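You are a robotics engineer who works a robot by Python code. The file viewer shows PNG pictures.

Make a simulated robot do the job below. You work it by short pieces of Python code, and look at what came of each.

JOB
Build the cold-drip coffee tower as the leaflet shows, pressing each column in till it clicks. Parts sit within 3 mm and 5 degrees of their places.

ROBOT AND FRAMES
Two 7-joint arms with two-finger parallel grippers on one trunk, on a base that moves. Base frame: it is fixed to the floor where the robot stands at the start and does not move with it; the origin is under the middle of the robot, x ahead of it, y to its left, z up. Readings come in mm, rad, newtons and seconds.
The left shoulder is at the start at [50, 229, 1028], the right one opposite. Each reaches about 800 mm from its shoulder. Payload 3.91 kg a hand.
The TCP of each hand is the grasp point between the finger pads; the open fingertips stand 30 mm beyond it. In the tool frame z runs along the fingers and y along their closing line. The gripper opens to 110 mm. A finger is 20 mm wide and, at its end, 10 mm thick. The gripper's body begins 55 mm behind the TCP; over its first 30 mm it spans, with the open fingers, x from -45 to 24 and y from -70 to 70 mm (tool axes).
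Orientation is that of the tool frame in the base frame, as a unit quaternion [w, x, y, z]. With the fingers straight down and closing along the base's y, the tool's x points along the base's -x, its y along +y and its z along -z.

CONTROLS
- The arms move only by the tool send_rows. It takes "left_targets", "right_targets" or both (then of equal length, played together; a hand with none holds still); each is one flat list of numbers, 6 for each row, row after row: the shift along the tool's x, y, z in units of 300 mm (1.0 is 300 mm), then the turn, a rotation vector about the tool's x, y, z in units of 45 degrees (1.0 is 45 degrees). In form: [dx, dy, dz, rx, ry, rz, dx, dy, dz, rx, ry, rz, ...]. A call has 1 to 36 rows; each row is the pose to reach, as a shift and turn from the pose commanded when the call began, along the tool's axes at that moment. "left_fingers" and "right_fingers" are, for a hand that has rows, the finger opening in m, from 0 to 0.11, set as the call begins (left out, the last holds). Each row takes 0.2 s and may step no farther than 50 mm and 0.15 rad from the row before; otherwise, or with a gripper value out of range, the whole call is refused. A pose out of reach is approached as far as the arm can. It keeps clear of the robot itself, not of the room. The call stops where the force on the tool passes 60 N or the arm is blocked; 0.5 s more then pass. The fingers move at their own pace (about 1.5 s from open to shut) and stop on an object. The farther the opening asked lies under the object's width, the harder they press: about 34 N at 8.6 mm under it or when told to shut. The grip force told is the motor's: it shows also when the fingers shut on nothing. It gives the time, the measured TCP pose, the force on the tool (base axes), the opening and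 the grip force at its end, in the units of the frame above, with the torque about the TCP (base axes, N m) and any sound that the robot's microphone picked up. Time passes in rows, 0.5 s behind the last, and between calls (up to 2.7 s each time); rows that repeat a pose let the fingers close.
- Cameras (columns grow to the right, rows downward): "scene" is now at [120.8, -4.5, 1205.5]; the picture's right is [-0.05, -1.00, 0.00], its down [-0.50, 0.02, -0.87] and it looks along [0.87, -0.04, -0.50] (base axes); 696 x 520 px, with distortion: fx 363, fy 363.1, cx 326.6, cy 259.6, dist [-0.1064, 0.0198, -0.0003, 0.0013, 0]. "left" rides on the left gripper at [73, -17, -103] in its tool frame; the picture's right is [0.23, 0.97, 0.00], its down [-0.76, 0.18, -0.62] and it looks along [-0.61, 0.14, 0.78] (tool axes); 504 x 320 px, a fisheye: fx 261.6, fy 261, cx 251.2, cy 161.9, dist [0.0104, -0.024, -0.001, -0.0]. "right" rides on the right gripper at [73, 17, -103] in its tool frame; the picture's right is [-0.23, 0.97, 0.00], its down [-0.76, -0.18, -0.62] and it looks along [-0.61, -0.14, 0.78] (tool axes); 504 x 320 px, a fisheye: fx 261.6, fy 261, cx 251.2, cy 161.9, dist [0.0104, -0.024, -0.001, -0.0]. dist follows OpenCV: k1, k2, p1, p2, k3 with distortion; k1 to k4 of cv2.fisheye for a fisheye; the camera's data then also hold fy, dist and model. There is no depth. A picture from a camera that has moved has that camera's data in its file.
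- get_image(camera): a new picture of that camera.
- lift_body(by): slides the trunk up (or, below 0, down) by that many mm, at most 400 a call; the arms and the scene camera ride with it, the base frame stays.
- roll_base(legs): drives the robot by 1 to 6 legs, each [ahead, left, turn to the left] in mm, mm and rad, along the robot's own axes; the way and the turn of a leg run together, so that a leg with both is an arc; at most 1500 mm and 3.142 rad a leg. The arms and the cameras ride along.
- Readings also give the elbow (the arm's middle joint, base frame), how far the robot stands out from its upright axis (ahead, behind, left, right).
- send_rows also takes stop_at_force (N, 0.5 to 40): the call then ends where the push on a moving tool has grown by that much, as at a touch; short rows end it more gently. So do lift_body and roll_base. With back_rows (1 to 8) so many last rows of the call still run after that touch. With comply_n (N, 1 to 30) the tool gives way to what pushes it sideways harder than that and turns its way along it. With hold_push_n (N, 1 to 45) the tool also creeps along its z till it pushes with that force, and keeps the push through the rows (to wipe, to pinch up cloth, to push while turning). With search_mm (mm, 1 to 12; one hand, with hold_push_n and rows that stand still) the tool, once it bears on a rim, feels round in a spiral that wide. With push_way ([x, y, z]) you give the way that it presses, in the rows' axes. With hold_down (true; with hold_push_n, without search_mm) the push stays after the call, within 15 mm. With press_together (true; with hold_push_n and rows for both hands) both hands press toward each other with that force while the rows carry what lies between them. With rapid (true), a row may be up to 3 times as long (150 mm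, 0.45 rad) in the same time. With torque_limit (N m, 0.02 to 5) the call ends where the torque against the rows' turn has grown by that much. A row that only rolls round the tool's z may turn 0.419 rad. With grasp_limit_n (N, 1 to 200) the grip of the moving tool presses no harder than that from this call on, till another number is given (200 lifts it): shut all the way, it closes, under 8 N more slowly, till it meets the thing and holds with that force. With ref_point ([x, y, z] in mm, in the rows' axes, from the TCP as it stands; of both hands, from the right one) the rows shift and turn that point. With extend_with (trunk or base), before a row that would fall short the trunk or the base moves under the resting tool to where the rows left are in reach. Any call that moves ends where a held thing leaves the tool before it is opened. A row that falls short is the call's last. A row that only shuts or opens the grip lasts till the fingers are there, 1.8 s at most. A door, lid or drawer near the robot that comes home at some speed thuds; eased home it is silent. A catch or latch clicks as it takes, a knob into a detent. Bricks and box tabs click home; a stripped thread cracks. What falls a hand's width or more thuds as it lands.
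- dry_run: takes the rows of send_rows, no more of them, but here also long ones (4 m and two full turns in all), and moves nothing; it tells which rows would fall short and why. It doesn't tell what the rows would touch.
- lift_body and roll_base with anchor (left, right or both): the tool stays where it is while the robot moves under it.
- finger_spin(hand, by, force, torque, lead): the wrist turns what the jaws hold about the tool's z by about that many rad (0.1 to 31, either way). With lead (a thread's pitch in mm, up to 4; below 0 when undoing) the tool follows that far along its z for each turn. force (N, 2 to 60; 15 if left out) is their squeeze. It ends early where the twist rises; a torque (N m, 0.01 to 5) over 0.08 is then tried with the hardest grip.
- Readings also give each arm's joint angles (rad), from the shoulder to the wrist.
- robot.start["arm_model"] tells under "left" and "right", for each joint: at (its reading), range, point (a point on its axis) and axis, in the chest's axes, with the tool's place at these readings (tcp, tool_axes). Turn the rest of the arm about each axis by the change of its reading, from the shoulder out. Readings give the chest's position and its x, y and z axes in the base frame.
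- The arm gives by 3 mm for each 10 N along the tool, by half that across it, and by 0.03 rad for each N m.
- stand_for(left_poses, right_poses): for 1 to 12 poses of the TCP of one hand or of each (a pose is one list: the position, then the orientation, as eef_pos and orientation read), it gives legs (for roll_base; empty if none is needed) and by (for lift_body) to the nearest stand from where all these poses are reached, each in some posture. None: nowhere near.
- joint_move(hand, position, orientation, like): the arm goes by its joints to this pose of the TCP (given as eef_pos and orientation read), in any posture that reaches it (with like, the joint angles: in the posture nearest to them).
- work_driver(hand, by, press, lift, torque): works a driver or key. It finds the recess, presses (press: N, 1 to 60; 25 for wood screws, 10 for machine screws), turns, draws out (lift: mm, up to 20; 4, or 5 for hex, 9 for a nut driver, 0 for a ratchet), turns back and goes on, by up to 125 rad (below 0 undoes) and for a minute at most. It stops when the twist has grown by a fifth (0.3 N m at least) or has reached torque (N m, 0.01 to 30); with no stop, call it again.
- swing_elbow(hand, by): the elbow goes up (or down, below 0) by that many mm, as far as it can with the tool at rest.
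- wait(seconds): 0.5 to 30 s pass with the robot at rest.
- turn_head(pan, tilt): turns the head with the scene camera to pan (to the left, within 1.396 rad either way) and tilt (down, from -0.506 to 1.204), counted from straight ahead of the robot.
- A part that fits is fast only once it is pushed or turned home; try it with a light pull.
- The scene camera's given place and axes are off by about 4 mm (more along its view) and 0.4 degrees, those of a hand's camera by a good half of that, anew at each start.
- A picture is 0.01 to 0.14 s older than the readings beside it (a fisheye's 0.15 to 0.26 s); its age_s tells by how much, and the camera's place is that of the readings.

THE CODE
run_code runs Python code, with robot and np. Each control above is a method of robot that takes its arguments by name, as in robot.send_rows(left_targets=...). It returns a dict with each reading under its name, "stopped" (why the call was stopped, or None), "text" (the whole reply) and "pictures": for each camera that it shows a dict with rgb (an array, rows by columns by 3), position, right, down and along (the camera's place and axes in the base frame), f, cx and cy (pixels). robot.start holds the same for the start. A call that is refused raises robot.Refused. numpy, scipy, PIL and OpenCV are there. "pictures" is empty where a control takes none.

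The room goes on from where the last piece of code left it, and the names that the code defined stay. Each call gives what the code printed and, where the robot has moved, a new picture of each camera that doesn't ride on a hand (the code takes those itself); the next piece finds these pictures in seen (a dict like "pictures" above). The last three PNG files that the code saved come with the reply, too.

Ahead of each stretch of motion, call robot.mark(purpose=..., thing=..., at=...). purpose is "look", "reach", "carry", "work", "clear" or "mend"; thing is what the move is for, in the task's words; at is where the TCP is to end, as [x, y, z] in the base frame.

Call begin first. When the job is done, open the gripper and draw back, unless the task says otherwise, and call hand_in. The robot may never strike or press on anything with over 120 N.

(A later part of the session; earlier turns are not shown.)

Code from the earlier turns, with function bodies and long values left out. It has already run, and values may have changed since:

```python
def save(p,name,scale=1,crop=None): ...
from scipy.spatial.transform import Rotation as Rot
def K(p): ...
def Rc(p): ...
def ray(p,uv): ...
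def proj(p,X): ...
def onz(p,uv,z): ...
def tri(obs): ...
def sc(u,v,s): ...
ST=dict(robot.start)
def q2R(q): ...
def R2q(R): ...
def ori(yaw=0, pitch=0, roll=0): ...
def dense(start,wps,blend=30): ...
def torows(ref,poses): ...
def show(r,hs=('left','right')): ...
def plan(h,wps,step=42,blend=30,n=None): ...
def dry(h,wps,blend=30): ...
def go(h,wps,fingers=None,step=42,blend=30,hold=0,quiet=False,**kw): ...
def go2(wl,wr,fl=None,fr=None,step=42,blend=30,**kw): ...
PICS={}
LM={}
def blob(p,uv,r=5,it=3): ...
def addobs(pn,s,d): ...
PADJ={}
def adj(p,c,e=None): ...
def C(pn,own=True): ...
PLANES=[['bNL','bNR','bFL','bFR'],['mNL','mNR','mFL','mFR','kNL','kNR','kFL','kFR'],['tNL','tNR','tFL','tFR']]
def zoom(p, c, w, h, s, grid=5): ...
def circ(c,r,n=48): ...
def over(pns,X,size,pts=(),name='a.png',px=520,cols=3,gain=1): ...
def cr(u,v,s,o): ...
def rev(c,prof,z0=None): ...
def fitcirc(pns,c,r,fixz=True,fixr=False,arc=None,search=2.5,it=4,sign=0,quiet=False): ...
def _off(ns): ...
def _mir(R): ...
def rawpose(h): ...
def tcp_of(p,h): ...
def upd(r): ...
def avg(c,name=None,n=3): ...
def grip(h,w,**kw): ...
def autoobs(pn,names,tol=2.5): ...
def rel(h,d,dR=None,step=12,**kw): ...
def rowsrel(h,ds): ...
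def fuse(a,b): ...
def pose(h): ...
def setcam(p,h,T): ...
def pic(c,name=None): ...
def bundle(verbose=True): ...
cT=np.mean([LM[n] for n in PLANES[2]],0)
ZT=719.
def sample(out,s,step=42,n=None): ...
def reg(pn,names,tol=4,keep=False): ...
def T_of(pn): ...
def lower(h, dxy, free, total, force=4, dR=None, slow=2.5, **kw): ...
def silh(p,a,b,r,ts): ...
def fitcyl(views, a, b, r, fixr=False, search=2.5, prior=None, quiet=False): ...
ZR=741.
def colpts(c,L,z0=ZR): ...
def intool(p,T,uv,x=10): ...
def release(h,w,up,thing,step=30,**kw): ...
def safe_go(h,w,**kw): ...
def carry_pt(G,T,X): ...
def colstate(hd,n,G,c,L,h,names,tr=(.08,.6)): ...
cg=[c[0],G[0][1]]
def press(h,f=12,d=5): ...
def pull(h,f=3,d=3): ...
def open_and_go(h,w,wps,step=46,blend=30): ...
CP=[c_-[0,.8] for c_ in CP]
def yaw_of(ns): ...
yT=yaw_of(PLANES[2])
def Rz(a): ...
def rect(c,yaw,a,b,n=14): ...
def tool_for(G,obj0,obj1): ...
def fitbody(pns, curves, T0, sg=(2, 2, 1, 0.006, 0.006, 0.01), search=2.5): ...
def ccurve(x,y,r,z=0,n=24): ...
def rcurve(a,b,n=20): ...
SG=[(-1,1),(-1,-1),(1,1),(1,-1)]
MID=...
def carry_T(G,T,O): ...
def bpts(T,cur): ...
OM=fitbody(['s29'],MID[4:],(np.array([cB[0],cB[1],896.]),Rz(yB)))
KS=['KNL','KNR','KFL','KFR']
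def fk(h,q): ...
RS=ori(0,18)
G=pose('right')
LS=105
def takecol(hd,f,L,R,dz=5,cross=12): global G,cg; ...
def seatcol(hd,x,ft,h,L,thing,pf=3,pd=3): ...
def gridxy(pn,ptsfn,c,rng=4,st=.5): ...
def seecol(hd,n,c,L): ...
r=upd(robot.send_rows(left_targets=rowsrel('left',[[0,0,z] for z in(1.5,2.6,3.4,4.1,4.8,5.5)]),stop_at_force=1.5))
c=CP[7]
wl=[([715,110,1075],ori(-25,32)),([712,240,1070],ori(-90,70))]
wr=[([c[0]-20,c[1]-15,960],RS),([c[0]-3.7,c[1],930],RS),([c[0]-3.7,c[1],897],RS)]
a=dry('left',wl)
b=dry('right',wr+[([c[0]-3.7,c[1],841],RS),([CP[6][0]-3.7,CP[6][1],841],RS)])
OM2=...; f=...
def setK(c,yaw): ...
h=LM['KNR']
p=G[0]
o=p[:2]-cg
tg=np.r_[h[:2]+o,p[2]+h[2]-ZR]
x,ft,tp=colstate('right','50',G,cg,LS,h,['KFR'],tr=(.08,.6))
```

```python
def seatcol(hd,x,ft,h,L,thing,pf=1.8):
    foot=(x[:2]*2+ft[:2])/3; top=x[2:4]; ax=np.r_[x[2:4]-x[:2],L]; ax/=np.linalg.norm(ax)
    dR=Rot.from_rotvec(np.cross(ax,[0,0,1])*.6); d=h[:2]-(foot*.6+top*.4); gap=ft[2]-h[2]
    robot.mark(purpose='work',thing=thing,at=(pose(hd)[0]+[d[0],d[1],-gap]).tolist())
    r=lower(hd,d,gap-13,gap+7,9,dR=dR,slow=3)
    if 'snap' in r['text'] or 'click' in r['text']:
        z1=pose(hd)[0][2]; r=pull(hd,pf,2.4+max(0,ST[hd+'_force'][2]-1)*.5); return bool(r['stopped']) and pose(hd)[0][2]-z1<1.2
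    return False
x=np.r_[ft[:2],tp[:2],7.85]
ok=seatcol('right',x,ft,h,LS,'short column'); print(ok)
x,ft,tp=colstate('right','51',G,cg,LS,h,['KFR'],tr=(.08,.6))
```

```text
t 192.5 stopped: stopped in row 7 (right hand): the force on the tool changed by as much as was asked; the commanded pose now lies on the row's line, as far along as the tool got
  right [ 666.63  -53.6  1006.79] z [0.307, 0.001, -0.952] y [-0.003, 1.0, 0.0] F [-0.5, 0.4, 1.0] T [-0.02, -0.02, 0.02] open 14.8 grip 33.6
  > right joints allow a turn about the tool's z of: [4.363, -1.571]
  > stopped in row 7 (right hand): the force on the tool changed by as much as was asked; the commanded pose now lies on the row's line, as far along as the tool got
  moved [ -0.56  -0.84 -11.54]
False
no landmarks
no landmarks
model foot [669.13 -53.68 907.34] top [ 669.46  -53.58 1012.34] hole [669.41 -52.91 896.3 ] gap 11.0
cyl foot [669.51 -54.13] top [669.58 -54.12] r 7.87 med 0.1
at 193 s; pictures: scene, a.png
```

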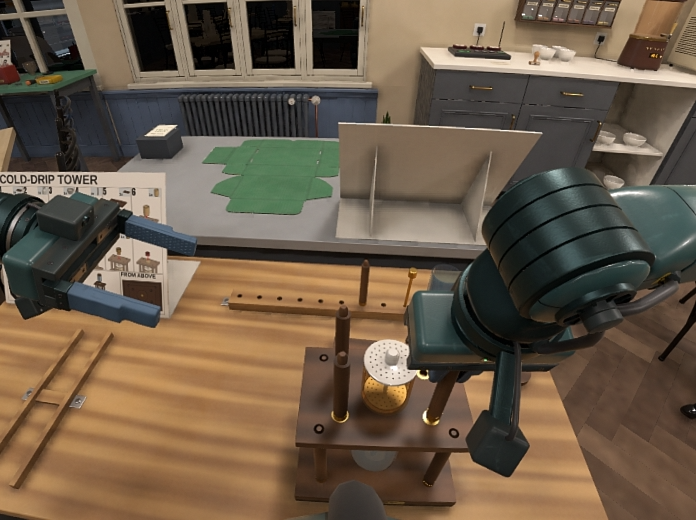

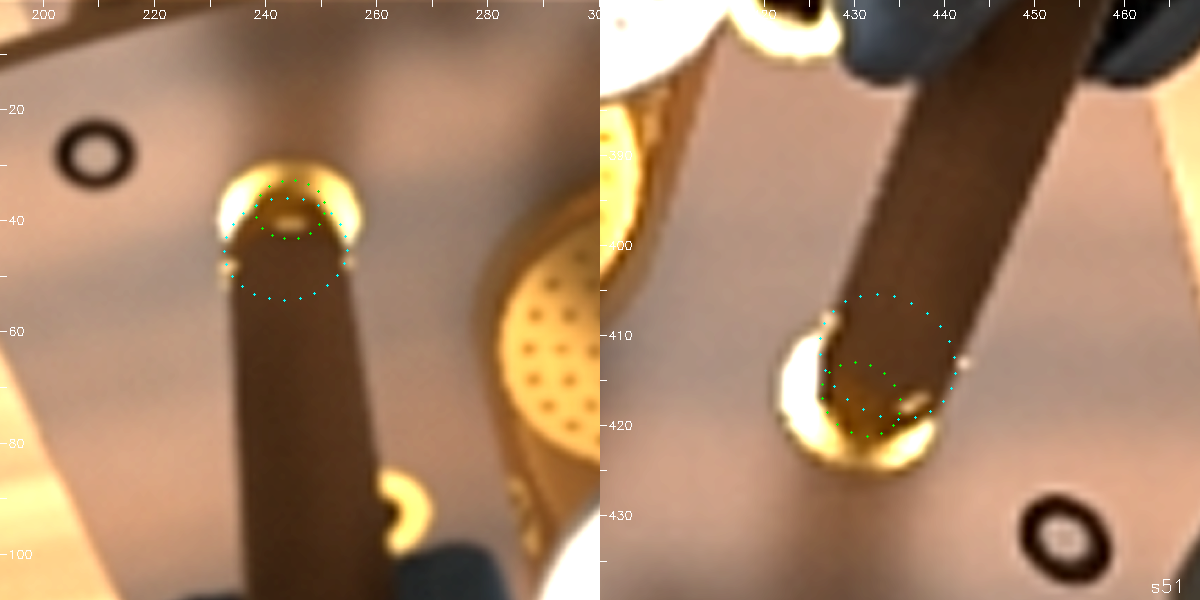

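```python
PADJ['s51']=PADJ['s42']; PADJ['s50']=PADJ['s42']
RING=[ccurve(48*a,75*b,5.75) for a,b in SG]
O50=fitbody(['s50'],RING[:3]+[MID[7],MID[11],MID[13]],OM2)
O51=fitbody(['s51'],RING[:3]+[MID[7],MID[11],MID[13]],OM2)
a=fitcirc(['r50'],h,9.6,fixr=True,arc=(80,280),sign=-1); b=fitcirc(['r51'],h,9.6,fixr=True,arc=(80,280),sign=-1)
a=fitcirc(['s50'],h,9.6,fixr=True,arc=(60,230),sign=-1); b=fitcirc(['s51'],h,9.6,fixr=True,arc=(60,230),sign=-1)
avg('left','l51')
fitcyl({'r51':(.08,.6),'s51':(.08,.5),'l51':(.4,.65)},ft,tp,7.85,fixr=True,search=2,prior=.1)
over(['s50','s51'],[700,0,900],220,[],'a.png',px=780);
```

```text
body [699.34  -0.8  896.25] rpy [-0.05  0.04  0.07] shift [ 0.05 -0.05 -0.04] med 0.1
body [699.48  -0.66 896.07] rpy [-0.06 -0.01  0.08] shift [ 0.19  0.08 -0.22] med 0.11
circle [669.29 -53.21 896.3    9.6 ] med 0.11
circle [670.88 -53.49 896.3    9.6 ] med 0.12
circle [669.64 -52.95 896.3    9.6 ] med 0.15
circle [669.62 -52.87 896.3    9.6 ] med 0.1
cyl foot [670.46 -54.4 ] top [664.66 -52.95] r 7.84 med 0.13
at 193 s; pictures: a.png
```

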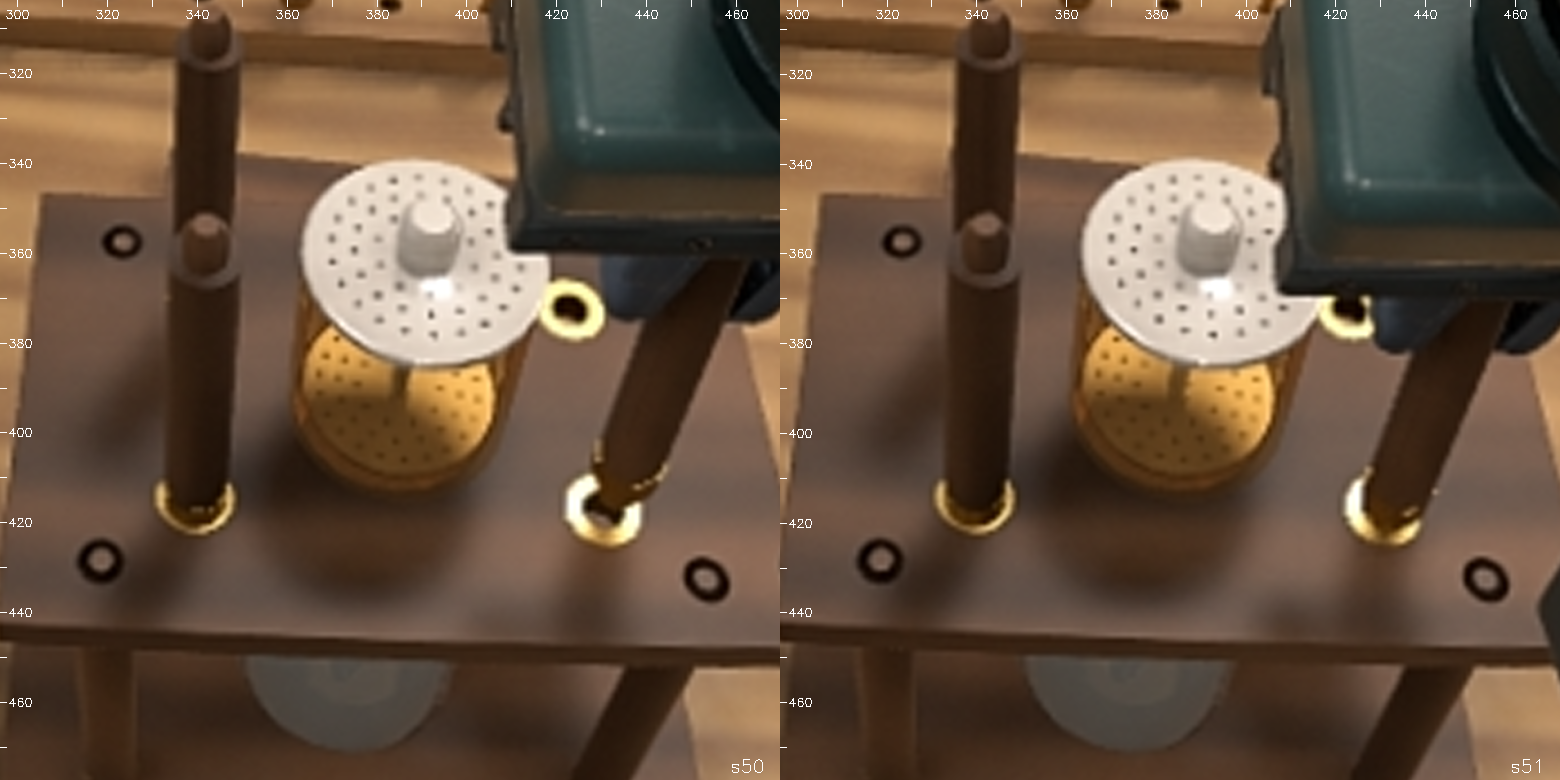

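```python
robot.mark(purpose='work',thing='short column',at=(pose('right')[0]+[1.7,.5,-11]).tolist())
r=upd(robot.send_rows(right_targets=rowsrel('right',[[1.0,.3,.5],[1.8,.55,.3]]+[[1.8,.55,-z] for z in(1.5,4,7,10,13,16,18)]),stop_at_force=9)); show(r,'right')
if 'snap' in r['text']: r=pull('right',1.8,2.4+max(0,ST['right_force'][2]-1)*.5)
x,ft,tp=colstate('right','52',G,cg,LS,h,['KFR'],tr=(.08,.6))
```

```text
t 194.9 stopped: stopped in row 9 (right hand): the force on the tool changed by as much as was asked; the commanded pose now lies on the row's line, as far along as the tool got
  right [667.82 -51.35 995.32] z [0.308, 0.001, -0.951] y [-0.003, 1.0, -0.0] F [-0.8, -0.1, 0.2] T [0.03, -0.11, 0.02] open 14.8 grip 33.7
  > right joints allow a turn about the tool's z of: [4.363, -1.571]
  > heard: snap
  > stopped in row 9 (right hand): the force on the tool changed by as much as was asked; the commanded pose now lies on the row's line, as far along as the tool got
t 196.0 stopped: stopped in row 3 (right hand): the force on the tool changed by as much as was asked; the commanded pose now lies on the row's line, as far along as the tool got
  right [667.92 -51.82 995.32] z [0.308, 0.001, -0.951] y [-0.003, 1.0, -0.001] F [0.3, -0.4, -0.8] T [0.0, -0.06, 0.04] open 14.8 grip 33.4
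  > right joints allow a turn about the tool's z of: [4.363, -1.571]
  > stopped in row 3 (right hand): the force on the tool changed by as much as was asked; the commanded pose now lies on the row's line, as far along as the tool got
  rose 0.0
reg s52 [ 0.09 -0.34  0.14 -3.2  -0.95 -0.78] {'KFR': 0.2}
no landmarks
model foot [670.55 -51.99 895.88] top [ 670.74  -51.79 1000.88] hole [669.41 -52.91 896.3 ] gap -0.4
cyl foot [663.45 -51.34] top [663.13 -51.04] r 7.33 med 0.21
at 196 s; pictures: scene, a.png
```

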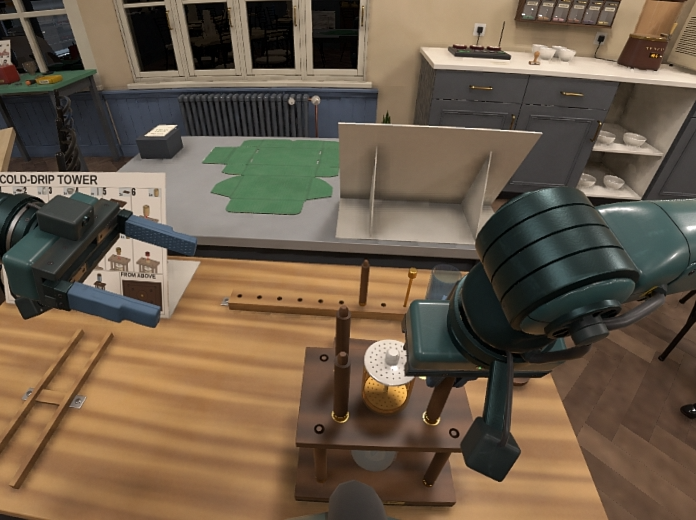

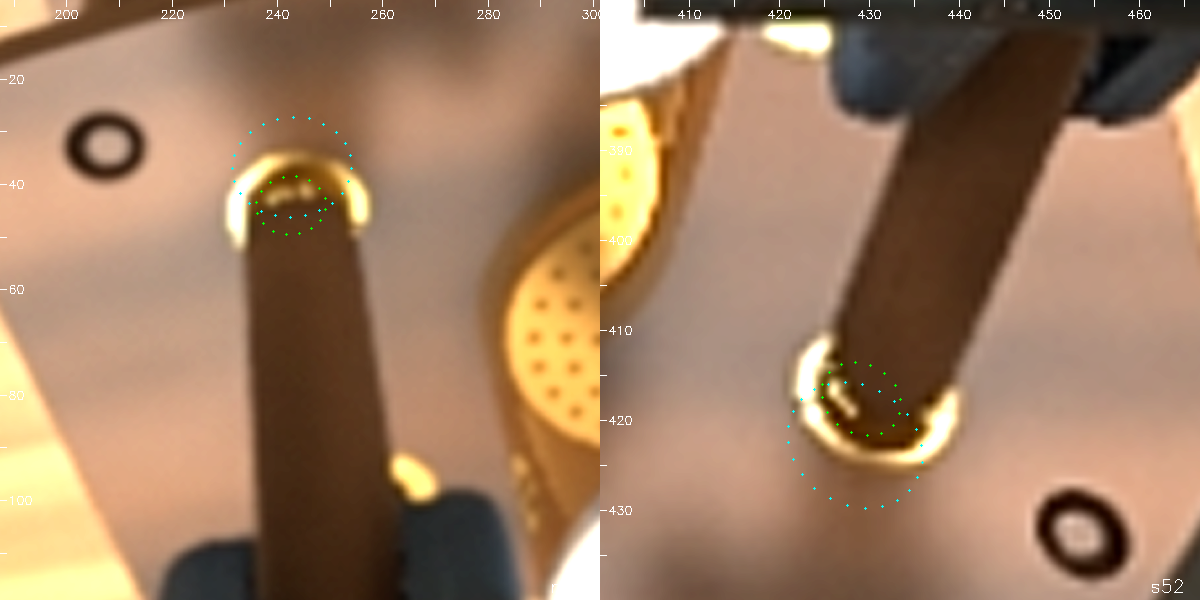

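```python
T52=PICS['r52']['tcp']; h52=fitcirc(['r52'],h,9.6,fixr=True,arc=(80,280),sign=-1); print('seated: ring - model foot',h52[:3]-carry_pt(G,T52,[cg[0],cg[1],ZR]))
c=CP[6]; p,R=pose('right')
robot.mark(purpose='reach',thing='short column',at=[c[0]-4,c[1],841])
open_and_go('right',27,[([p[0],p[1],1078],RS),([900,c[1]-15,1060],RS),([c[0]-3.7,c[1],960],RS),([c[0]-3.7,c[1],897],RS)],blend=[25,50,25])
f=seecol('right','53',c,LS); assert np.linalg.norm(f[:2]-c)<3
PADJ['s53']=PADJ['s42']; OM2=fitbody(['s53'],RING+[MID[7],MID[11],MID[13]],OM2); setK(np.r_[OM2[0][:2],896.3],OM2[1].as_euler('xyz',degrees=True)[2])
avg('left','l53')
takecol('right',f,LS,RS); avg('right','r53g')
h=LM['KFR']; p=G[0]; o=p[:2]-cg; tg=np.r_[h[:2]+o,p[2]+h[2]-ZR]
robot.mark(purpose='carry',thing='short column',at=tg.tolist())
safe_go('right',[(p+[0,0,70],RS),([850,-60,tg[2]+50],RS),(tg+[0,0,50],RS),(tg+[0,0,20],RS)],blend=[30,50,16],step=44)
PADJ['s54']=PADJ['s42']
x,ft,tp=colstate('right','54',G,cg,LS,h,[],tr=(.08,.6))
print(fitcirc(['r54'],h,9.6,fixr=True,arc=(80,280),sign=-1)); avg('left','l54')
over(['l54'],[700,-50,990],150,[silh(C('l54'),ft,tp,7.9,np.linspace(.3,.7,10))[0]]+[silh(C('l54'),LM[k],LM[k]+[0,0,105],7.9,np.linspace(.5,1,10))[0] for k in KS[:3]],'b.png',px=900);
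```

```text
circle [669.99 -52.22 896.3    9.6 ] med 0.11
seated: ring - model foot [-0.56 -0.23  0.42]
t 199.7 stopped: None
  right [995.07   8.89 897.77] z [0.308, -0.0, -0.951] y [0.004, 1.0, 0.001] F [0.2, 0.5, -0.1] T [-0.01, -0.02, 0.0] open 26.9 grip 0.0
  > right joints allow a turn about the tool's z of: [5.411, -0.698]
column at [997.66   8.94] expected [999.16   9.44]
body [699.41  -1.11 896.15] rpy [0.02 0.05 0.15] shift [ 0.12 -0.36 -0.14] med 0.11
t 201.4 stopped: None
  right [994.35   8.72 839.71] z [0.309, 0.001, -0.951] y [-0.004, 1.0, 0.0] F [0.7, -0.2, 0.3] T [-0.03, -0.04, -0.01] open 26.9 grip 0.1
  > right joints allow a turn about the tool's z of: [5.585, -0.698]
t 202.2 stopped: None
  right [994.36   8.89 839.71] z [0.309, 0.003, -0.951] y [-0.004, 1.0, 0.002] F [-0.4, 0.2, -0.5] T [0.06, 0.02, 0.03] open 14.7 grip 33.4
  > right joints allow a turn about the tool's z of: [5.585, -0.698]
t 205.3 stopped: None
  right [ 725.07  -52.45 1016.08] z [0.312, -0.008, -0.95] y [0.005, 1.0, -0.007] F [0.6, -0.1, -0.2] T [0.02, 0.02, 0.01] open 14.7 grip 34.0
  > right joints allow a turn about the tool's z of: [4.538, -1.396]
no landmarks
no landmarks
model foot [728.67 -53.37 917.38] top [ 728.35  -52.39 1022.38] hole [729.54 -53.03 896.3 ] gap 21.1
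cyl foot [728.1  -53.15] top [727.39 -52.66] r 7.7 med 0.11
circle [729.39 -52.61 896.3    9.6 ] med 0.03
[729.39 -52.61 896.3    9.6 ]
at 205 s; pictures: scene, a.png, b.png
```

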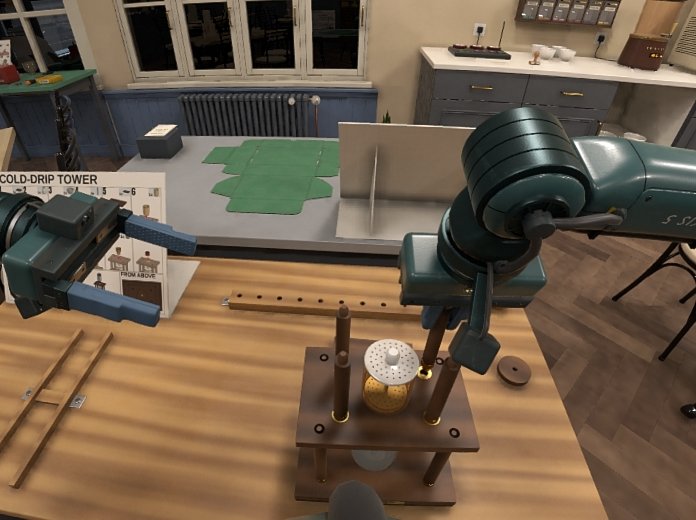

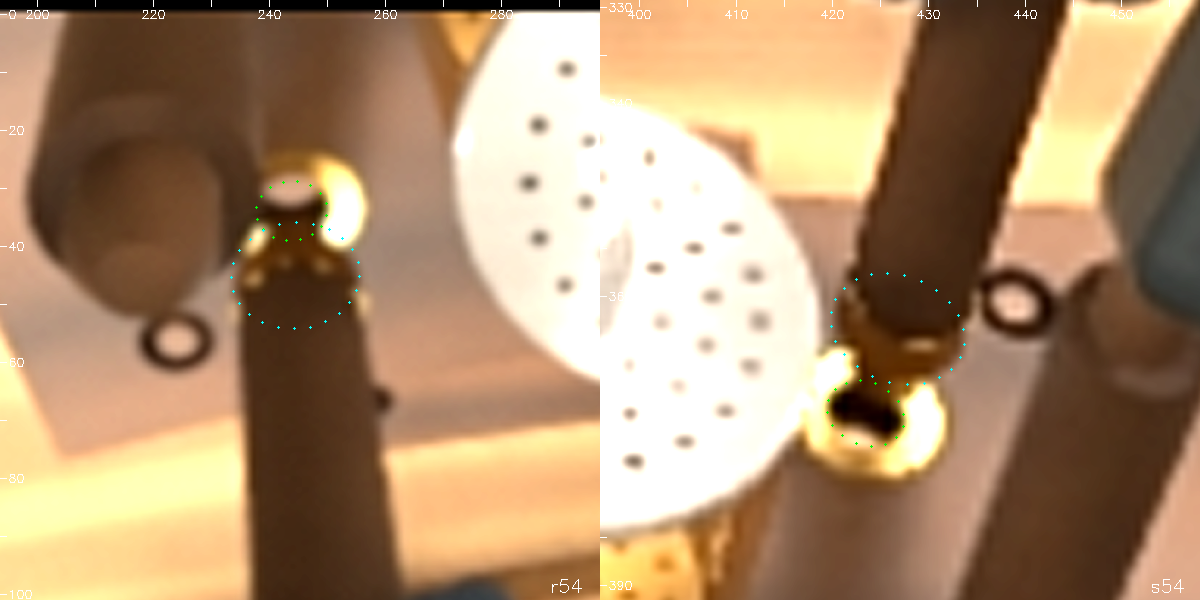

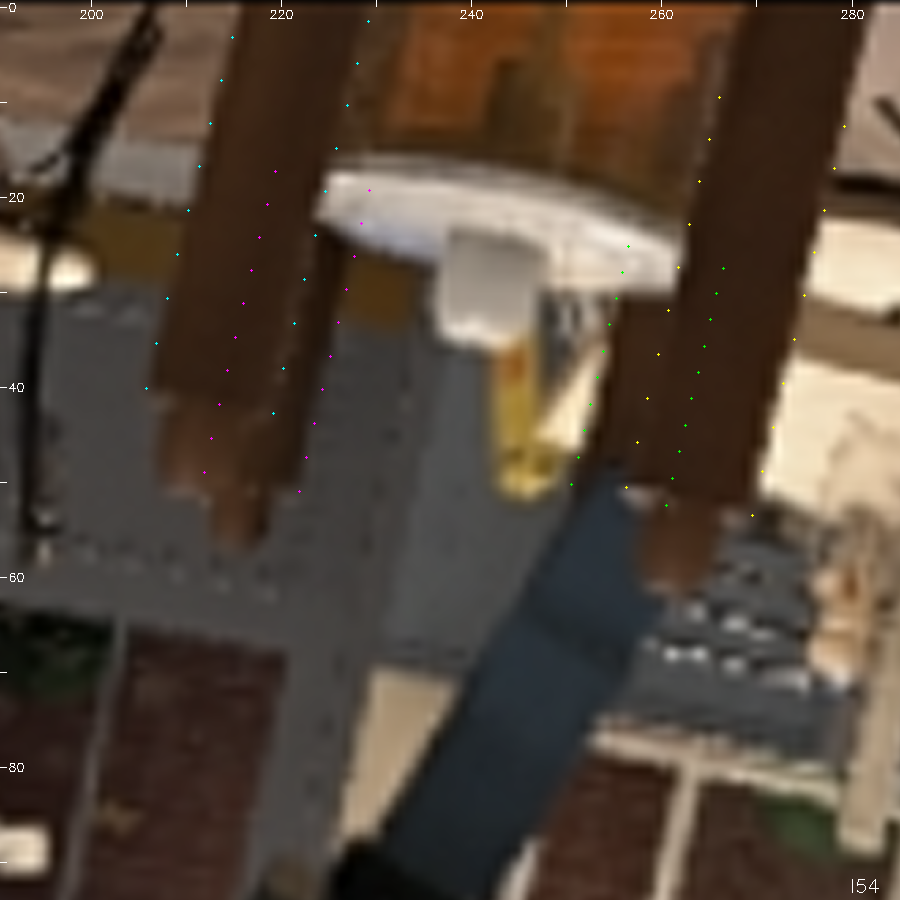

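```python
x=np.array([728.5,-53.3,728.3,-53.0,7.85]); ft[:2]=x[:2]
ok=seatcol('right',x,ft,np.array([729.5,-52.85,896.3]),LS,'short column'); print(ok)
PADJ['s55']=PADJ['s42']
x,ft,tp=colstate('right','55',G,cg,LS,h,[],tr=(.08,.6)); print(fitcirc(['r55'],h,9.6,fixr=True,arc=(80,200),sign=-1))
```

```text
t 206.9 stopped: stopped in row 6 (right hand): the force on the tool changed by as much as was asked; the commanded pose now lies on the row's line, as far along as the tool got
  right [ 726.95  -52.45 1006.15] z [0.314, -0.004, -0.95] y [0.006, 1.0, -0.002] F [0.6, 0.4, 1.6] T [-0.01, -0.04, 0.01] open 14.7 grip 33.9
  > right joints allow a turn about the tool's z of: [4.538, -1.396]
  > stopped in row 6 (right hand): the force on the tool changed by as much as was asked; the commanded pose now lies on the row's line, as far along as the tool got
  moved [ 1.88  0.   -9.92]
False
no landmarks
no landmarks
model foot [730.75 -52.88 907.47] top [ 730.21  -52.42 1012.46] hole [729.54 -53.03 896.3 ] gap 11.2
cyl foot [728.08 -52.4 ] top [727.97 -52.48] r 7.6 med 0.15
circle [729.94 -52.14 896.3    9.6 ] med 0.04
[729.94 -52.14 896.3    9.6 ]
at 207 s; pictures: scene, a.png
```

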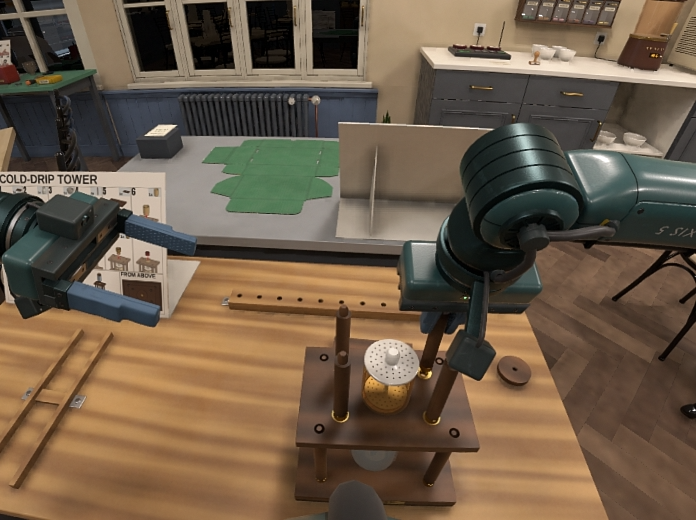

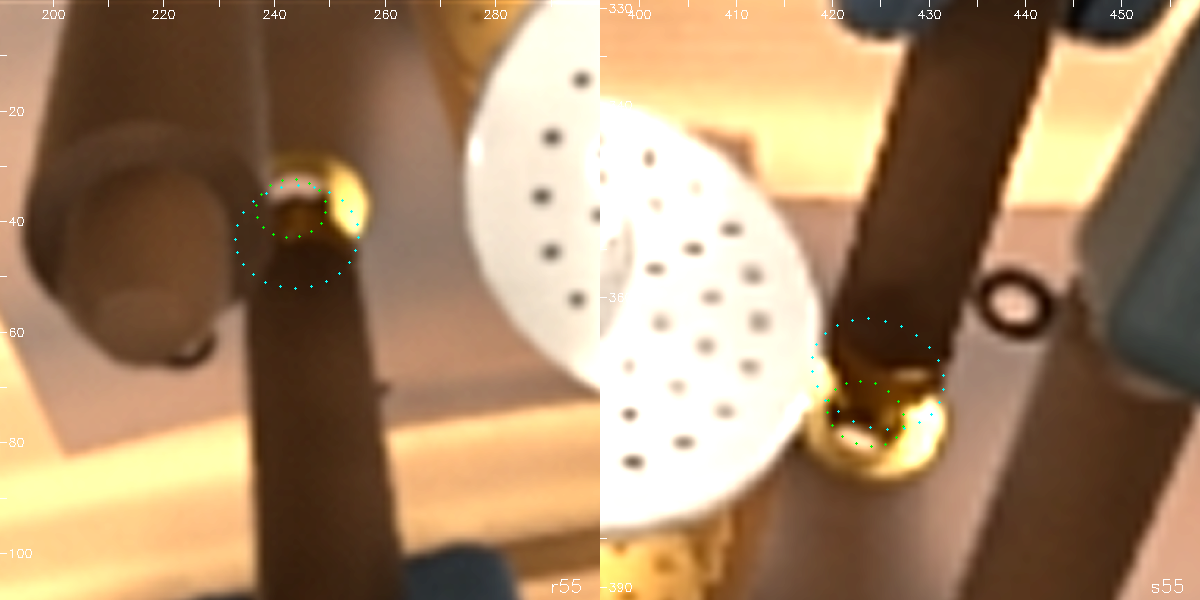

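```python
robot.mark(purpose='work',thing='short column',at=(pose('right')[0]+[-1.8,.3,-11]).tolist())
r=upd(robot.send_rows(right_targets=rowsrel('right',[[-1.0,.2,.5],[-1.9,.35,.3]]+[[-1.9,.35,-z] for z in(1.5,4,7,10,13,16,18)]),stop_at_force=9)); show(r,'right')
if 'snap' in r['text']: r=pull('right',1.8,2.4+max(0,ST['right_force'][2]-1)*.5)
PADJ['s56']=PADJ['s42']
x,ft,tp=colstate('right','56',G,cg,LS,h,[],tr=(.08,.6))
```

```text
t 209.2 stopped: stopped in row 9 (right hand): the force on the tool changed by as much as was asked; the commanded pose now lies on the row's line, as far along as the tool got
  right [725.24 -51.29 995.62] z [0.311, -0.004, -0.95] y [0.006, 1.0, -0.002] F [0.8, -1.5, 1.2] T [-0.02, -0.03, 0.01] open 14.7 grip 34.2
  > right joints allow a turn about the tool's z of: [4.538, -1.396]
  > heard: snap
  > stopped in row 9 (right hand): the force on the tool changed by as much as was asked; the commanded pose now lies on the row's line, as far along as the tool got
t 210.2 stopped: stopped in row 2 (right hand): the force on the tool changed by as much as was asked; the commanded pose now lies on the row's line, as far along as the tool got
  right [725.19 -51.37 995.61] z [0.311, -0.003, -0.95] y [0.006, 1.0, -0.002] F [0.6, 0.3, -0.5] T [0.02, -0.07, -0.02] open 14.7 grip 33.9
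  > right joints allow a turn about the tool's z of: [4.538, -1.396]
  > stopped in row 2 (right hand): the force on the tool changed by as much as was asked; the commanded pose now lies on the row's line, as far along as the tool got
  rose -0.01
no landmarks
no landmarks
model foot [728.7  -51.74 896.92] top [ 728.46  -51.35 1001.92] hole [729.54 -53.03 896.3 ] gap 0.6
cyl foot [726.48 -51.59] top [724.92 -51.  ] r 7.59 med 0.17
at 210 s; pictures: scene, a.png
```

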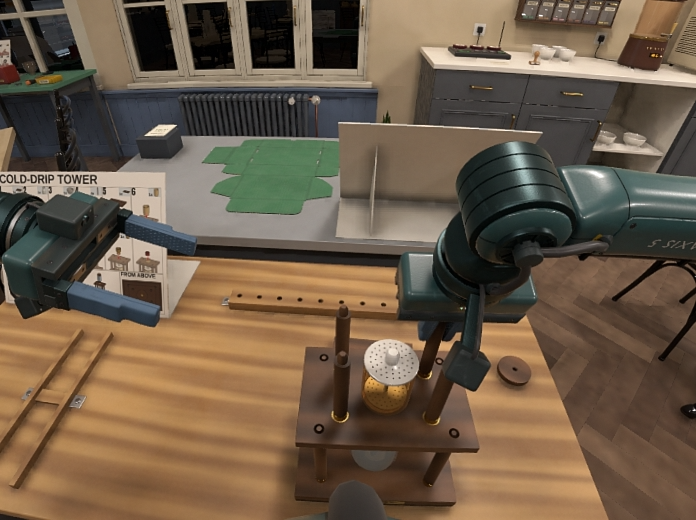

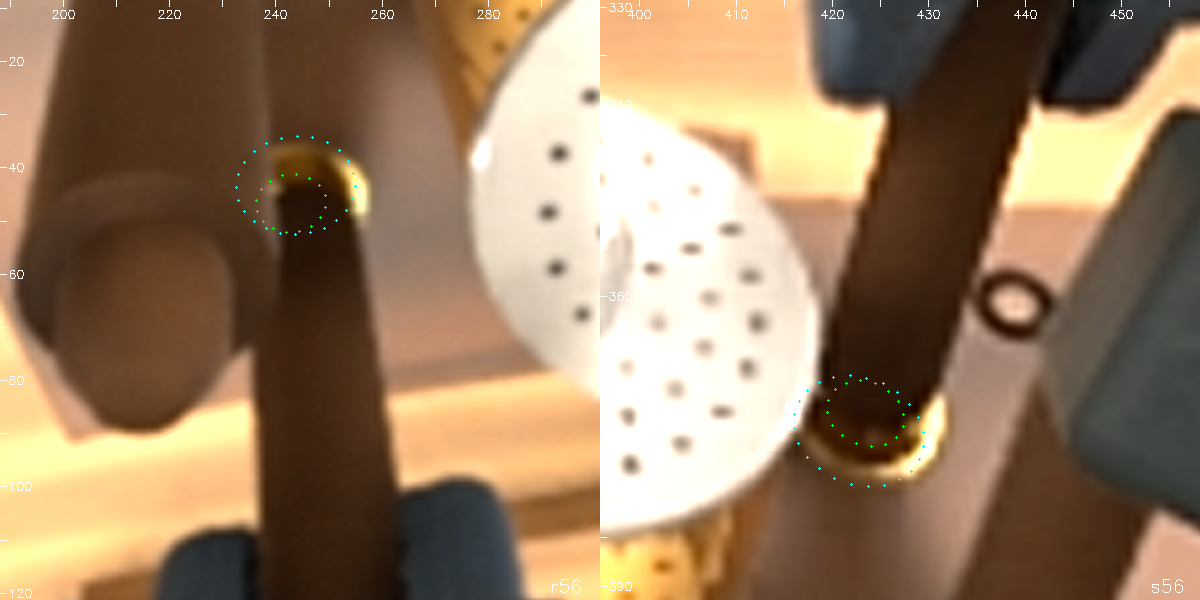

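```python
TOP=[ccurve(30*a,52*b,5.75) for a,b in SG]+[ccurve(0,0,13.2,n=36)]
OT=fitbody(['s9','s4','s3','r4'],TOP,(cT,Rz(yT)),sg=(2,2,.3,.001,.001,.02))
yT=OT[1].as_euler('xyz',degrees=True)[2]; cT=OT[0]
over(['s9','r4'],cT,200,bpts(OT,TOP+[rcurve(50,75)]),'a.png',px=780)
def tower_pts(level=0):
    P_=[rect([699.4,-1,z],0,65,100,25) for z in(884,896)]
    for k in KS: P_+=[circ(LM[k]+[0,0,z],8,8) for z in range(0,118,13)]
    for k in PLANES[0]: P_+=[circ(LM[k]+[0,0,z],8,8) for z in range(0,140,14)]
    if level>=1: P_+=[rect([699.4,-1,z],0,50,75,20) for z in(1001,1013)]
    if level>=2: P_+=[circ([699.4,-1,z],19,12) for z in(1020,1035)]
    if level>=3: P_+=[circ([699.4,-1,z],30,16) for z in range(1040,1135,12)]
    return np.vstack(P_)
def segd(Pp,a,b):
    t=np.clip((Pp-a)@(b-a)/((b-a)@(b-a)),0,1); return np.linalg.norm(Pp-a-np.outer(t,b-a),axis=1).min()
def boxd(Q,lo,hi): return np.linalg.norm(np.maximum(np.maximum(np.array(lo)-Q,Q-np.array(hi)),0),axis=1).min()
def shoulder(h,dz=0): return np.array(ST['chest position'])+[50,229 if h=='left' else -229,dz]
def elbow_for(h,W,sw,dz=0):
    S_=shoulder(h,dz); d=np.linalg.norm(W-S_); u=(W-S_)/d; a=(310.7**2-300.6**2+d*d)/(2*d); r=np.sqrt(max(0,310.7**2-a*a))
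    o=np.cross([0,0,1],u); o/=np.linalg.norm(o); up=np.cross(u,o); o=o if h=='left' else -o
    return S_+a*u+r*(np.cos(sw)*o+np.sin(sw)*up)
def swivel(h):
    p,R=pose(h); W=p-190*R.as_matrix()[:,2]; s=np.radians(np.arange(-90,91)); return np.degrees(s[np.argmin([np.linalg.norm(elbow_for(h,W,x)-ST[h+'_elbow']) for x in s])])
def clear(h,T,Pp,sw=0,E=None,dz=0):
    p,R=np.array(T[0],float),T[1]; W=p-190*R.as_matrix()[:,2]; E=elbow_for(h,W,np.radians(sw),dz) if E is None else np.array(E); Q=R.inv().apply(Pp-p); s=1 if h=='right' else -1
    return dict(reach=round(np.linalg.norm(W-shoulder(h,dz))),upper=round(segd(Pp,shoulder(h,dz),E)-62),fore=round(segd(Pp,E,W)-50),wrist=round(segd(Pp,W,W+70*R.as_matrix()[:,2])-60),body=round(boxd(Q,[-45,-72,-115],[30,72,-52])),cam=round(boxd(Q,[30,17*s-25,-135],[100,17*s+25,-82])))
print(swivel('right'),swivel('left'),ST['right_joint angles'],ST['chest position'])
for n in['r34','r38','r49','r50','r53']:
    q=PICS[n]['q']; a=fk('right',q)[2]; print(n,q,'elbow',a[3],'wrist',a[5])
RT=ori(90+yT,15,180); zt=RT.as_matrix()[:,2]
gT=cT+Rz(yT).apply([0,-42,0]); gT=np.r_[gT[:2]-25*zt[:2],ZT+2+30*.966+10*.259]; print(gT)
for sw in(-30,-15,0,15,30,45): print(sw,clear('right',(gT,RT),tower_pts(),sw),clear('right',(gT+[10,-30,100],RT),tower_pts(),sw))
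p,R=pose('right')
dry('right',[(p+[0,0,72],R),([850,-150,1040],RT),(gT+[12,-50,120],RT),(gT+[0,0,25],RT),(gT,RT),(gT+[10,-30,300],RT),([700,-50,1070],ori(90,15,180)),([700,-50,1034],ori(90,15,180))]);
```

```text
body [861.17  -6.6  730.91] rpy [ 0.03  0.02 -3.98] shift [-0.75  0.18  0.28] med 0.2
1.0 -2.0 [1.686, 0.649, -1.497, 2.248, -1.728, 1.635, -1.548] [349.6, 48.2, 1125.2]
r34 [1.059, 1.51, -1.642, 2.402, -2.04, 1.211, -2.162] elbow [  83.08 -537.17  -20.22] wrist [ 252.8  -316.3  -133.34]
r38 [1.237, 1.211, -1.731, 2.002, -1.894, 1.201, -2.279] elbow [ 169.51 -512.16  -44.83] wrist [ 364.35 -314.21 -159.9 ]
r49 [1.48, 0.223, -1.571, 0.991, -1.862, 1.283, -2.323] elbow [ 355.43 -278.05  -27.82] wrist [584.16 -84.06 -48.78]
r50 [1.761, 0.641, -1.435, 2.414, -1.588, 1.684, -1.377] elbow [ 305.07 -398.47   51.87] wrist [ 258.54 -102.16   72.42]
r53 [1.494, 0.089, -1.595, 0.864, -1.84, 1.278, -2.314] elbow [ 359.55 -236.64  -24.31] wrist [586.78 -41.11 -47.1 ]
[857.81 -54.95 752.57]
-30 {'reach': 498, 'upper': 138, 'fore': 24, 'wrist': 31, 'body': 25, 'cam': 85} {'reach': 476, 'upper': 169, 'fore': 91, 'wrist': 65, 'body': 30, 'cam': 105}
-15 {'reach': 498, 'upper': 161, 'fore': 32, 'wrist': 31, 'body': 25, 'cam': 85} {'reach': 476, 'upper': 191, 'fore': 96, 'wrist': 65, 'body': 30, 'cam': 105}
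0 {'reach': 498, 'upper': 173, 'fore': 39, 'wrist': 31, 'body': 25, 'cam': 85} {'reach': 476, 'upper': 199, 'fore': 98, 'wrist': 65, 'body': 30, 'cam': 105}
15 {'reach': 498, 'upper': 171, 'fore': 43, 'wrist': 31, 'body': 25, 'cam': 85} {'reach': 476, 'upper': 204, 'fore': 99, 'wrist': 65, 'body': 30, 'cam': 105}
30 {'reach': 498, 'upper': 166, 'fore': 46, 'wrist': 31, 'body': 25, 'cam': 85} {'reach': 476, 'upper': 206, 'fore': 99, 'wrist': 65, 'body': 30, 'cam': 105}
45 {'reach': 498, 'upper': 159, 'fore': 47, 'wrist': 31, 'body': 25, 'cam': 85} {'reach': 476, 'upper': 204, 'fore': 99, 'wrist': 65, 'body': 30, 'cam': 105}
36 rows; every row is in reach
at 210 s; pictures: scene, a.png
```

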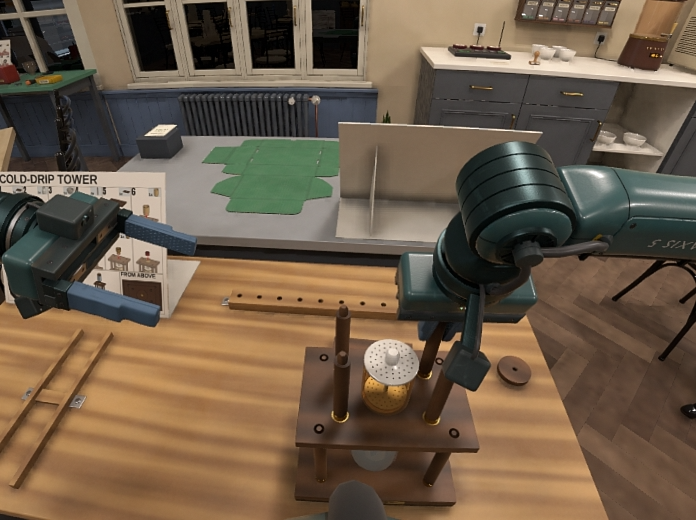

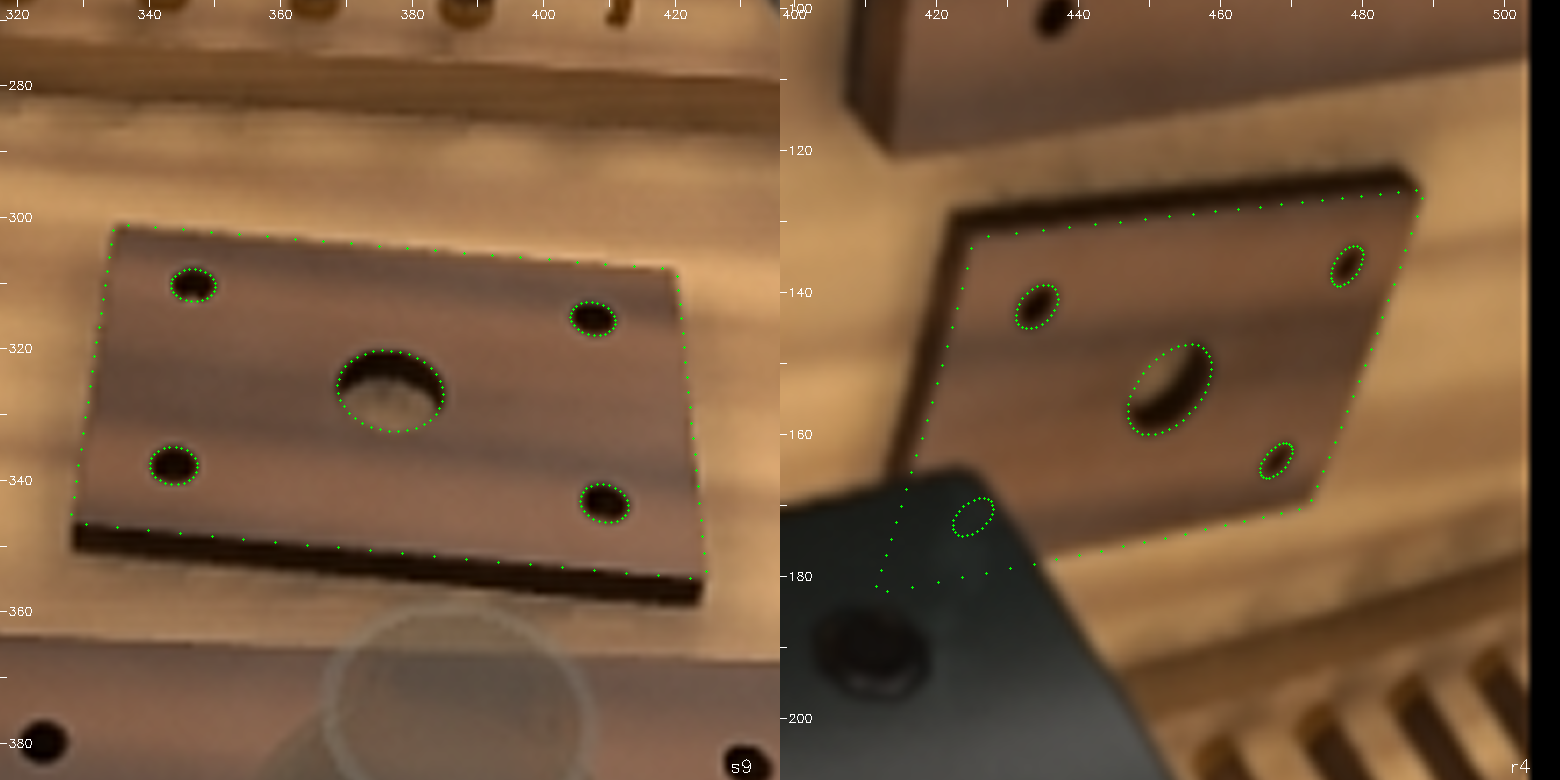

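```python
JARP=np.vstack([circ([994,-146,z],30,16) for z in range(745,845,12)]); NEEP=np.vstack([circ([997,-79,z],7,8) for z in range(745,845,12)])
def pathclear(h,w,Pp,blend=30,opening=110,held=None,start=None,dz=0):
    o,s=dense(start or pose(h),w,blend); res={}
    for T in sample(o,s,n=60):
        c_=clear(h,T,Pp,0,dz=dz); Q=T[1].inv().apply(Pp-T[0]); c_['fing']=round(boxd(Q,[-10,-opening/2-15,-55],[10,opening/2+15,30])); c_['reach']=-c_['reach']
        if held is not None: c_['held']=round(np.linalg.norm(Q[:,None]-held[None],axis=2).min())
        for k,v in c_.items(): res[k]=min(res.get(k,1e9),v)
    print(res); return res
release('right',27,75,'short column',step=34)
w=[([875,-150,1065],ori(-70,0)*Rot.identity()),(gT+[12,-55,150],RT),(gT+[0,0,55],RT),(gT+[0,0,24],RT)]; bl=[60,40,15]
res=pathclear('right',w,np.vstack([tower_pts(),JARP,NEEP]),bl)
assert min(v for k,v in res.items() if k!='reach')>=15
robot.mark(purpose='reach',thing='top plate',at=gT.tolist())
safe_go('right',w,fingers=110,blend=bl,step=40)
print(swivel('right'),clear('right',pose('right'),tower_pts(),E=ST['right_elbow']))
avg('right','r57');avg('scene','s57');avg('left','l57'); PADJ['s57']=PADJ['s42']
O=fitbody(['r57'],TOP+[rcurve(50,75)],(cT,Rz(yT)),sg=(2,2,1,.002,.002,.005),search=4)
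over(['r57'],cT,220,bpts(O,TOP+[rcurve(50,75)]),'a.png',px=900);
```

```text
t 212.1 stopped: None
  right [ 725.28  -52.61 1071.06] z [0.31, -0.004, -0.951] y [0.005, 1.0, -0.002] F [-0.2, 0.9, -0.5] T [0.01, 0.02, 0.02] open 26.8 grip 0.2
  > right joints allow a turn about the tool's z of: [4.538, -1.396]
{'reach': -490, 'upper': 178, 'fore': 54, 'wrist': 31, 'body': 18, 'cam': 85, 'fing': 25}
t 216.9 stopped: None
  right [857.46 -54.82 776.57] z [0.014, 0.258, -0.966] y [0.998, -0.061, -0.002] F [-0.3, -0.5, -0.2] T [0.01, -0.05, 0.01] open 109.7 grip 0.1
  > right joints allow a turn about the tool's z of: [3.665, -2.269]
-2.0 {'reach': 490, 'upper': 177, 'fore': 53, 'wrist': 31, 'body': 18, 'cam': 85}
body [860.21  -6.04 732.17] rpy [-0.01  0.05 -4.02] shift [-0.96  0.56  1.26] med 0.07
at 217 s; pictures: scene, a.png
```

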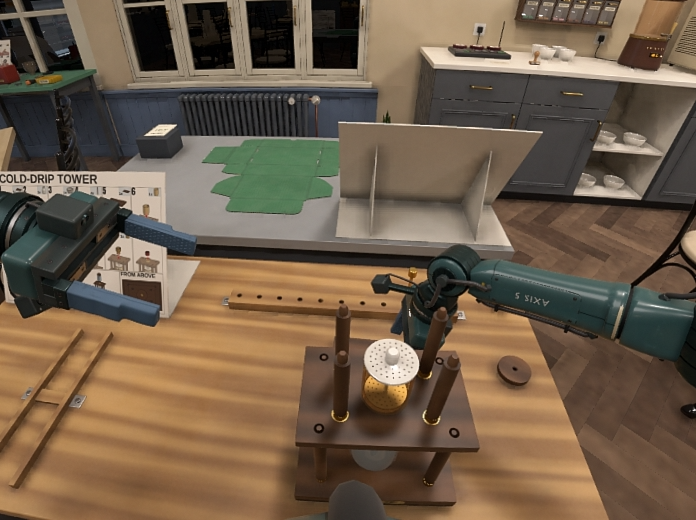

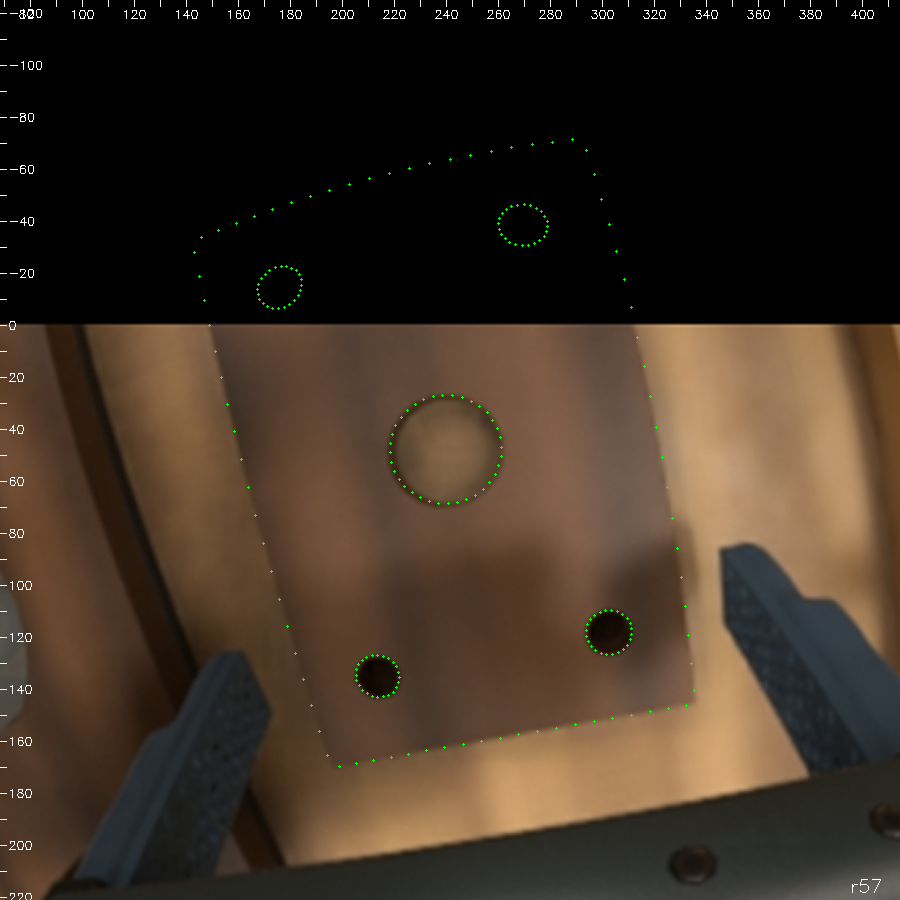

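```python
r=lower('right',[-.5,.3],13,24,5,slow=4,dR=Rz(-.4))
assert pose('right')[0][2]<756
grip('right',0)
assert 94<ST['right_opening']<103
G=pose('right'); avg('right','r58')
O=fitbody(['r58'],TOP+[rcurve(50,75)],(cT,Rz(yT)),sg=(2,2,1,.002,.002,.01),search=4)
OM2=fitbody(['s57'],RING[:3]+[MID[13]],OM2)
tops=[fitcirc(['s57'],LM[k]+[0,0,105],7.9,fixr=True,search=1.5)[:3] for k in KS]; print(np.mean(tops,0))
cU=np.r_[OM2[0][:2],1013.3]; yU=OM2[1].as_euler('xyz',degrees=True)[2]
tp_,tR=tool_for(G,O,(cU,Rz(yU))); print(tp_)
held=G[1].inv().apply(np.vstack([rect(O[0],yT,50,75,12),rect(O[0]-[0,0,12],yT,50,75,12)])-G[0])
w=[(G[0]+[0,0,50],G[1]),(G[0]+[12,-20,130],G[1]),([G[0][0]+5,G[0][1]-10,tp_[2]+50],tR),(tp_+[0,0,50],tR),(tp_+[0,0,20],tR)]; bl=[15,30,45,16]
res=pathclear('right',w,np.vstack([tower_pts(),JARP,NEEP]),bl,100,held)
assert min(res[k] for k in('fore','wrist','body','cam'))>=15
robot.mark(purpose='carry',thing='top plate',at=tp_.tolist())
safe_go('right',w,blend=bl,step=36)
avg('right','r59');avg('scene','s59');avg('left','l59'); PADJ['s59']=PADJ['s42']
O0=carry_T(G,pose('right'),O); print(O0[0],O0[1].as_euler('xyz',degrees=True))
fitbody(['r59'],TOP+[rcurve(50,75)],O0,sg=(2,2,1,.02,.02,.01))
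O1=fitbody(['s59'],TOP+[rcurve(50,75)],O0,sg=(2,2,1,.02,.02,.01)); print(cU,yU)
over(['s59','l59'],O1[0]-[0,0,20],210,bpts(O1,TOP+[rcurve(50,75)]),'a.png',px=780);
```

```text
t 218.4 stopped: None
  right [857.56 -53.1  751.48] z [0.017, 0.257, -0.966] y [0.998, -0.068, -0.001] F [-0.4, 0.0, -0.1] T [0.0, -0.01, 0.03] open 109.7 grip 0.0
  > right joints allow a turn about the tool's z of: [3.665, -2.269]
  moved [  0.1    1.72 -25.08]
t 219.6 stopped: None
  right [856.45 -54.07 752.23] z [0.018, 0.257, -0.966] y [0.997, -0.074, -0.001] F [-0.5, -0.8, 0.4] T [0.05, 0.06, 0.05] open 99.6 grip 33.6
  > right joints allow a turn about the tool's z of: [3.665, -2.269]
body [859.87  -6.87 732.37] rpy [ 0.24  0.39 -4.44] shift [-1.3  -0.27  1.46] med 0.05
body [699.25  -0.85 896.01] rpy [-0.03  0.12 -0.03] shift [-0.16  0.26 -0.14] med 0.1
circle [ 669.05   51.39 1001.3     7.9 ] med 0.08
circle [ 669.29  -52.76 1001.3     7.9 ] med 0.19
circle [ 729.18   51.11 1001.3     7.9 ] med 0.1
circle [ 729.51  -52.92 1001.3     7.9 ] med 0.19
[ 699.26   -0.8  1001.3 ]
[ 699.34  -48.09 1033.36]
{'reach': -496, 'upper': 173, 'fore': 39, 'wrist': 29, 'body': 16, 'cam': 84, 'fing': 9, 'held': 15}
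t 223.6 stopped: None
  right [ 698.81  -47.45 1052.31] z [0.004, 0.253, -0.967] y [1.0, -0.0, 0.004] F [0.1, 0.6, -1.2] T [-0.02, -0.01, -0.01] open 99.6 grip 33.1
  > right joints allow a turn about the tool's z of: [3.84, -2.793]
[ 698.86   -0.22 1032.21] [-0.04  0.08 -0.23]
body [ 698.87   -0.41 1032.  ] rpy [ 0.21  0.37 -0.29] shift [ 0.02 -0.19 -0.22] med 0.0
body [ 699.72   -0.4  1031.85] rpy [-0.3  -0.19 -0.  ] shift [ 0.86 -0.18 -0.37] med 0.11
[ 699.25   -0.85 1013.3 ] -0.02659536980004693
at 224 s; pictures: scene, a.png
```

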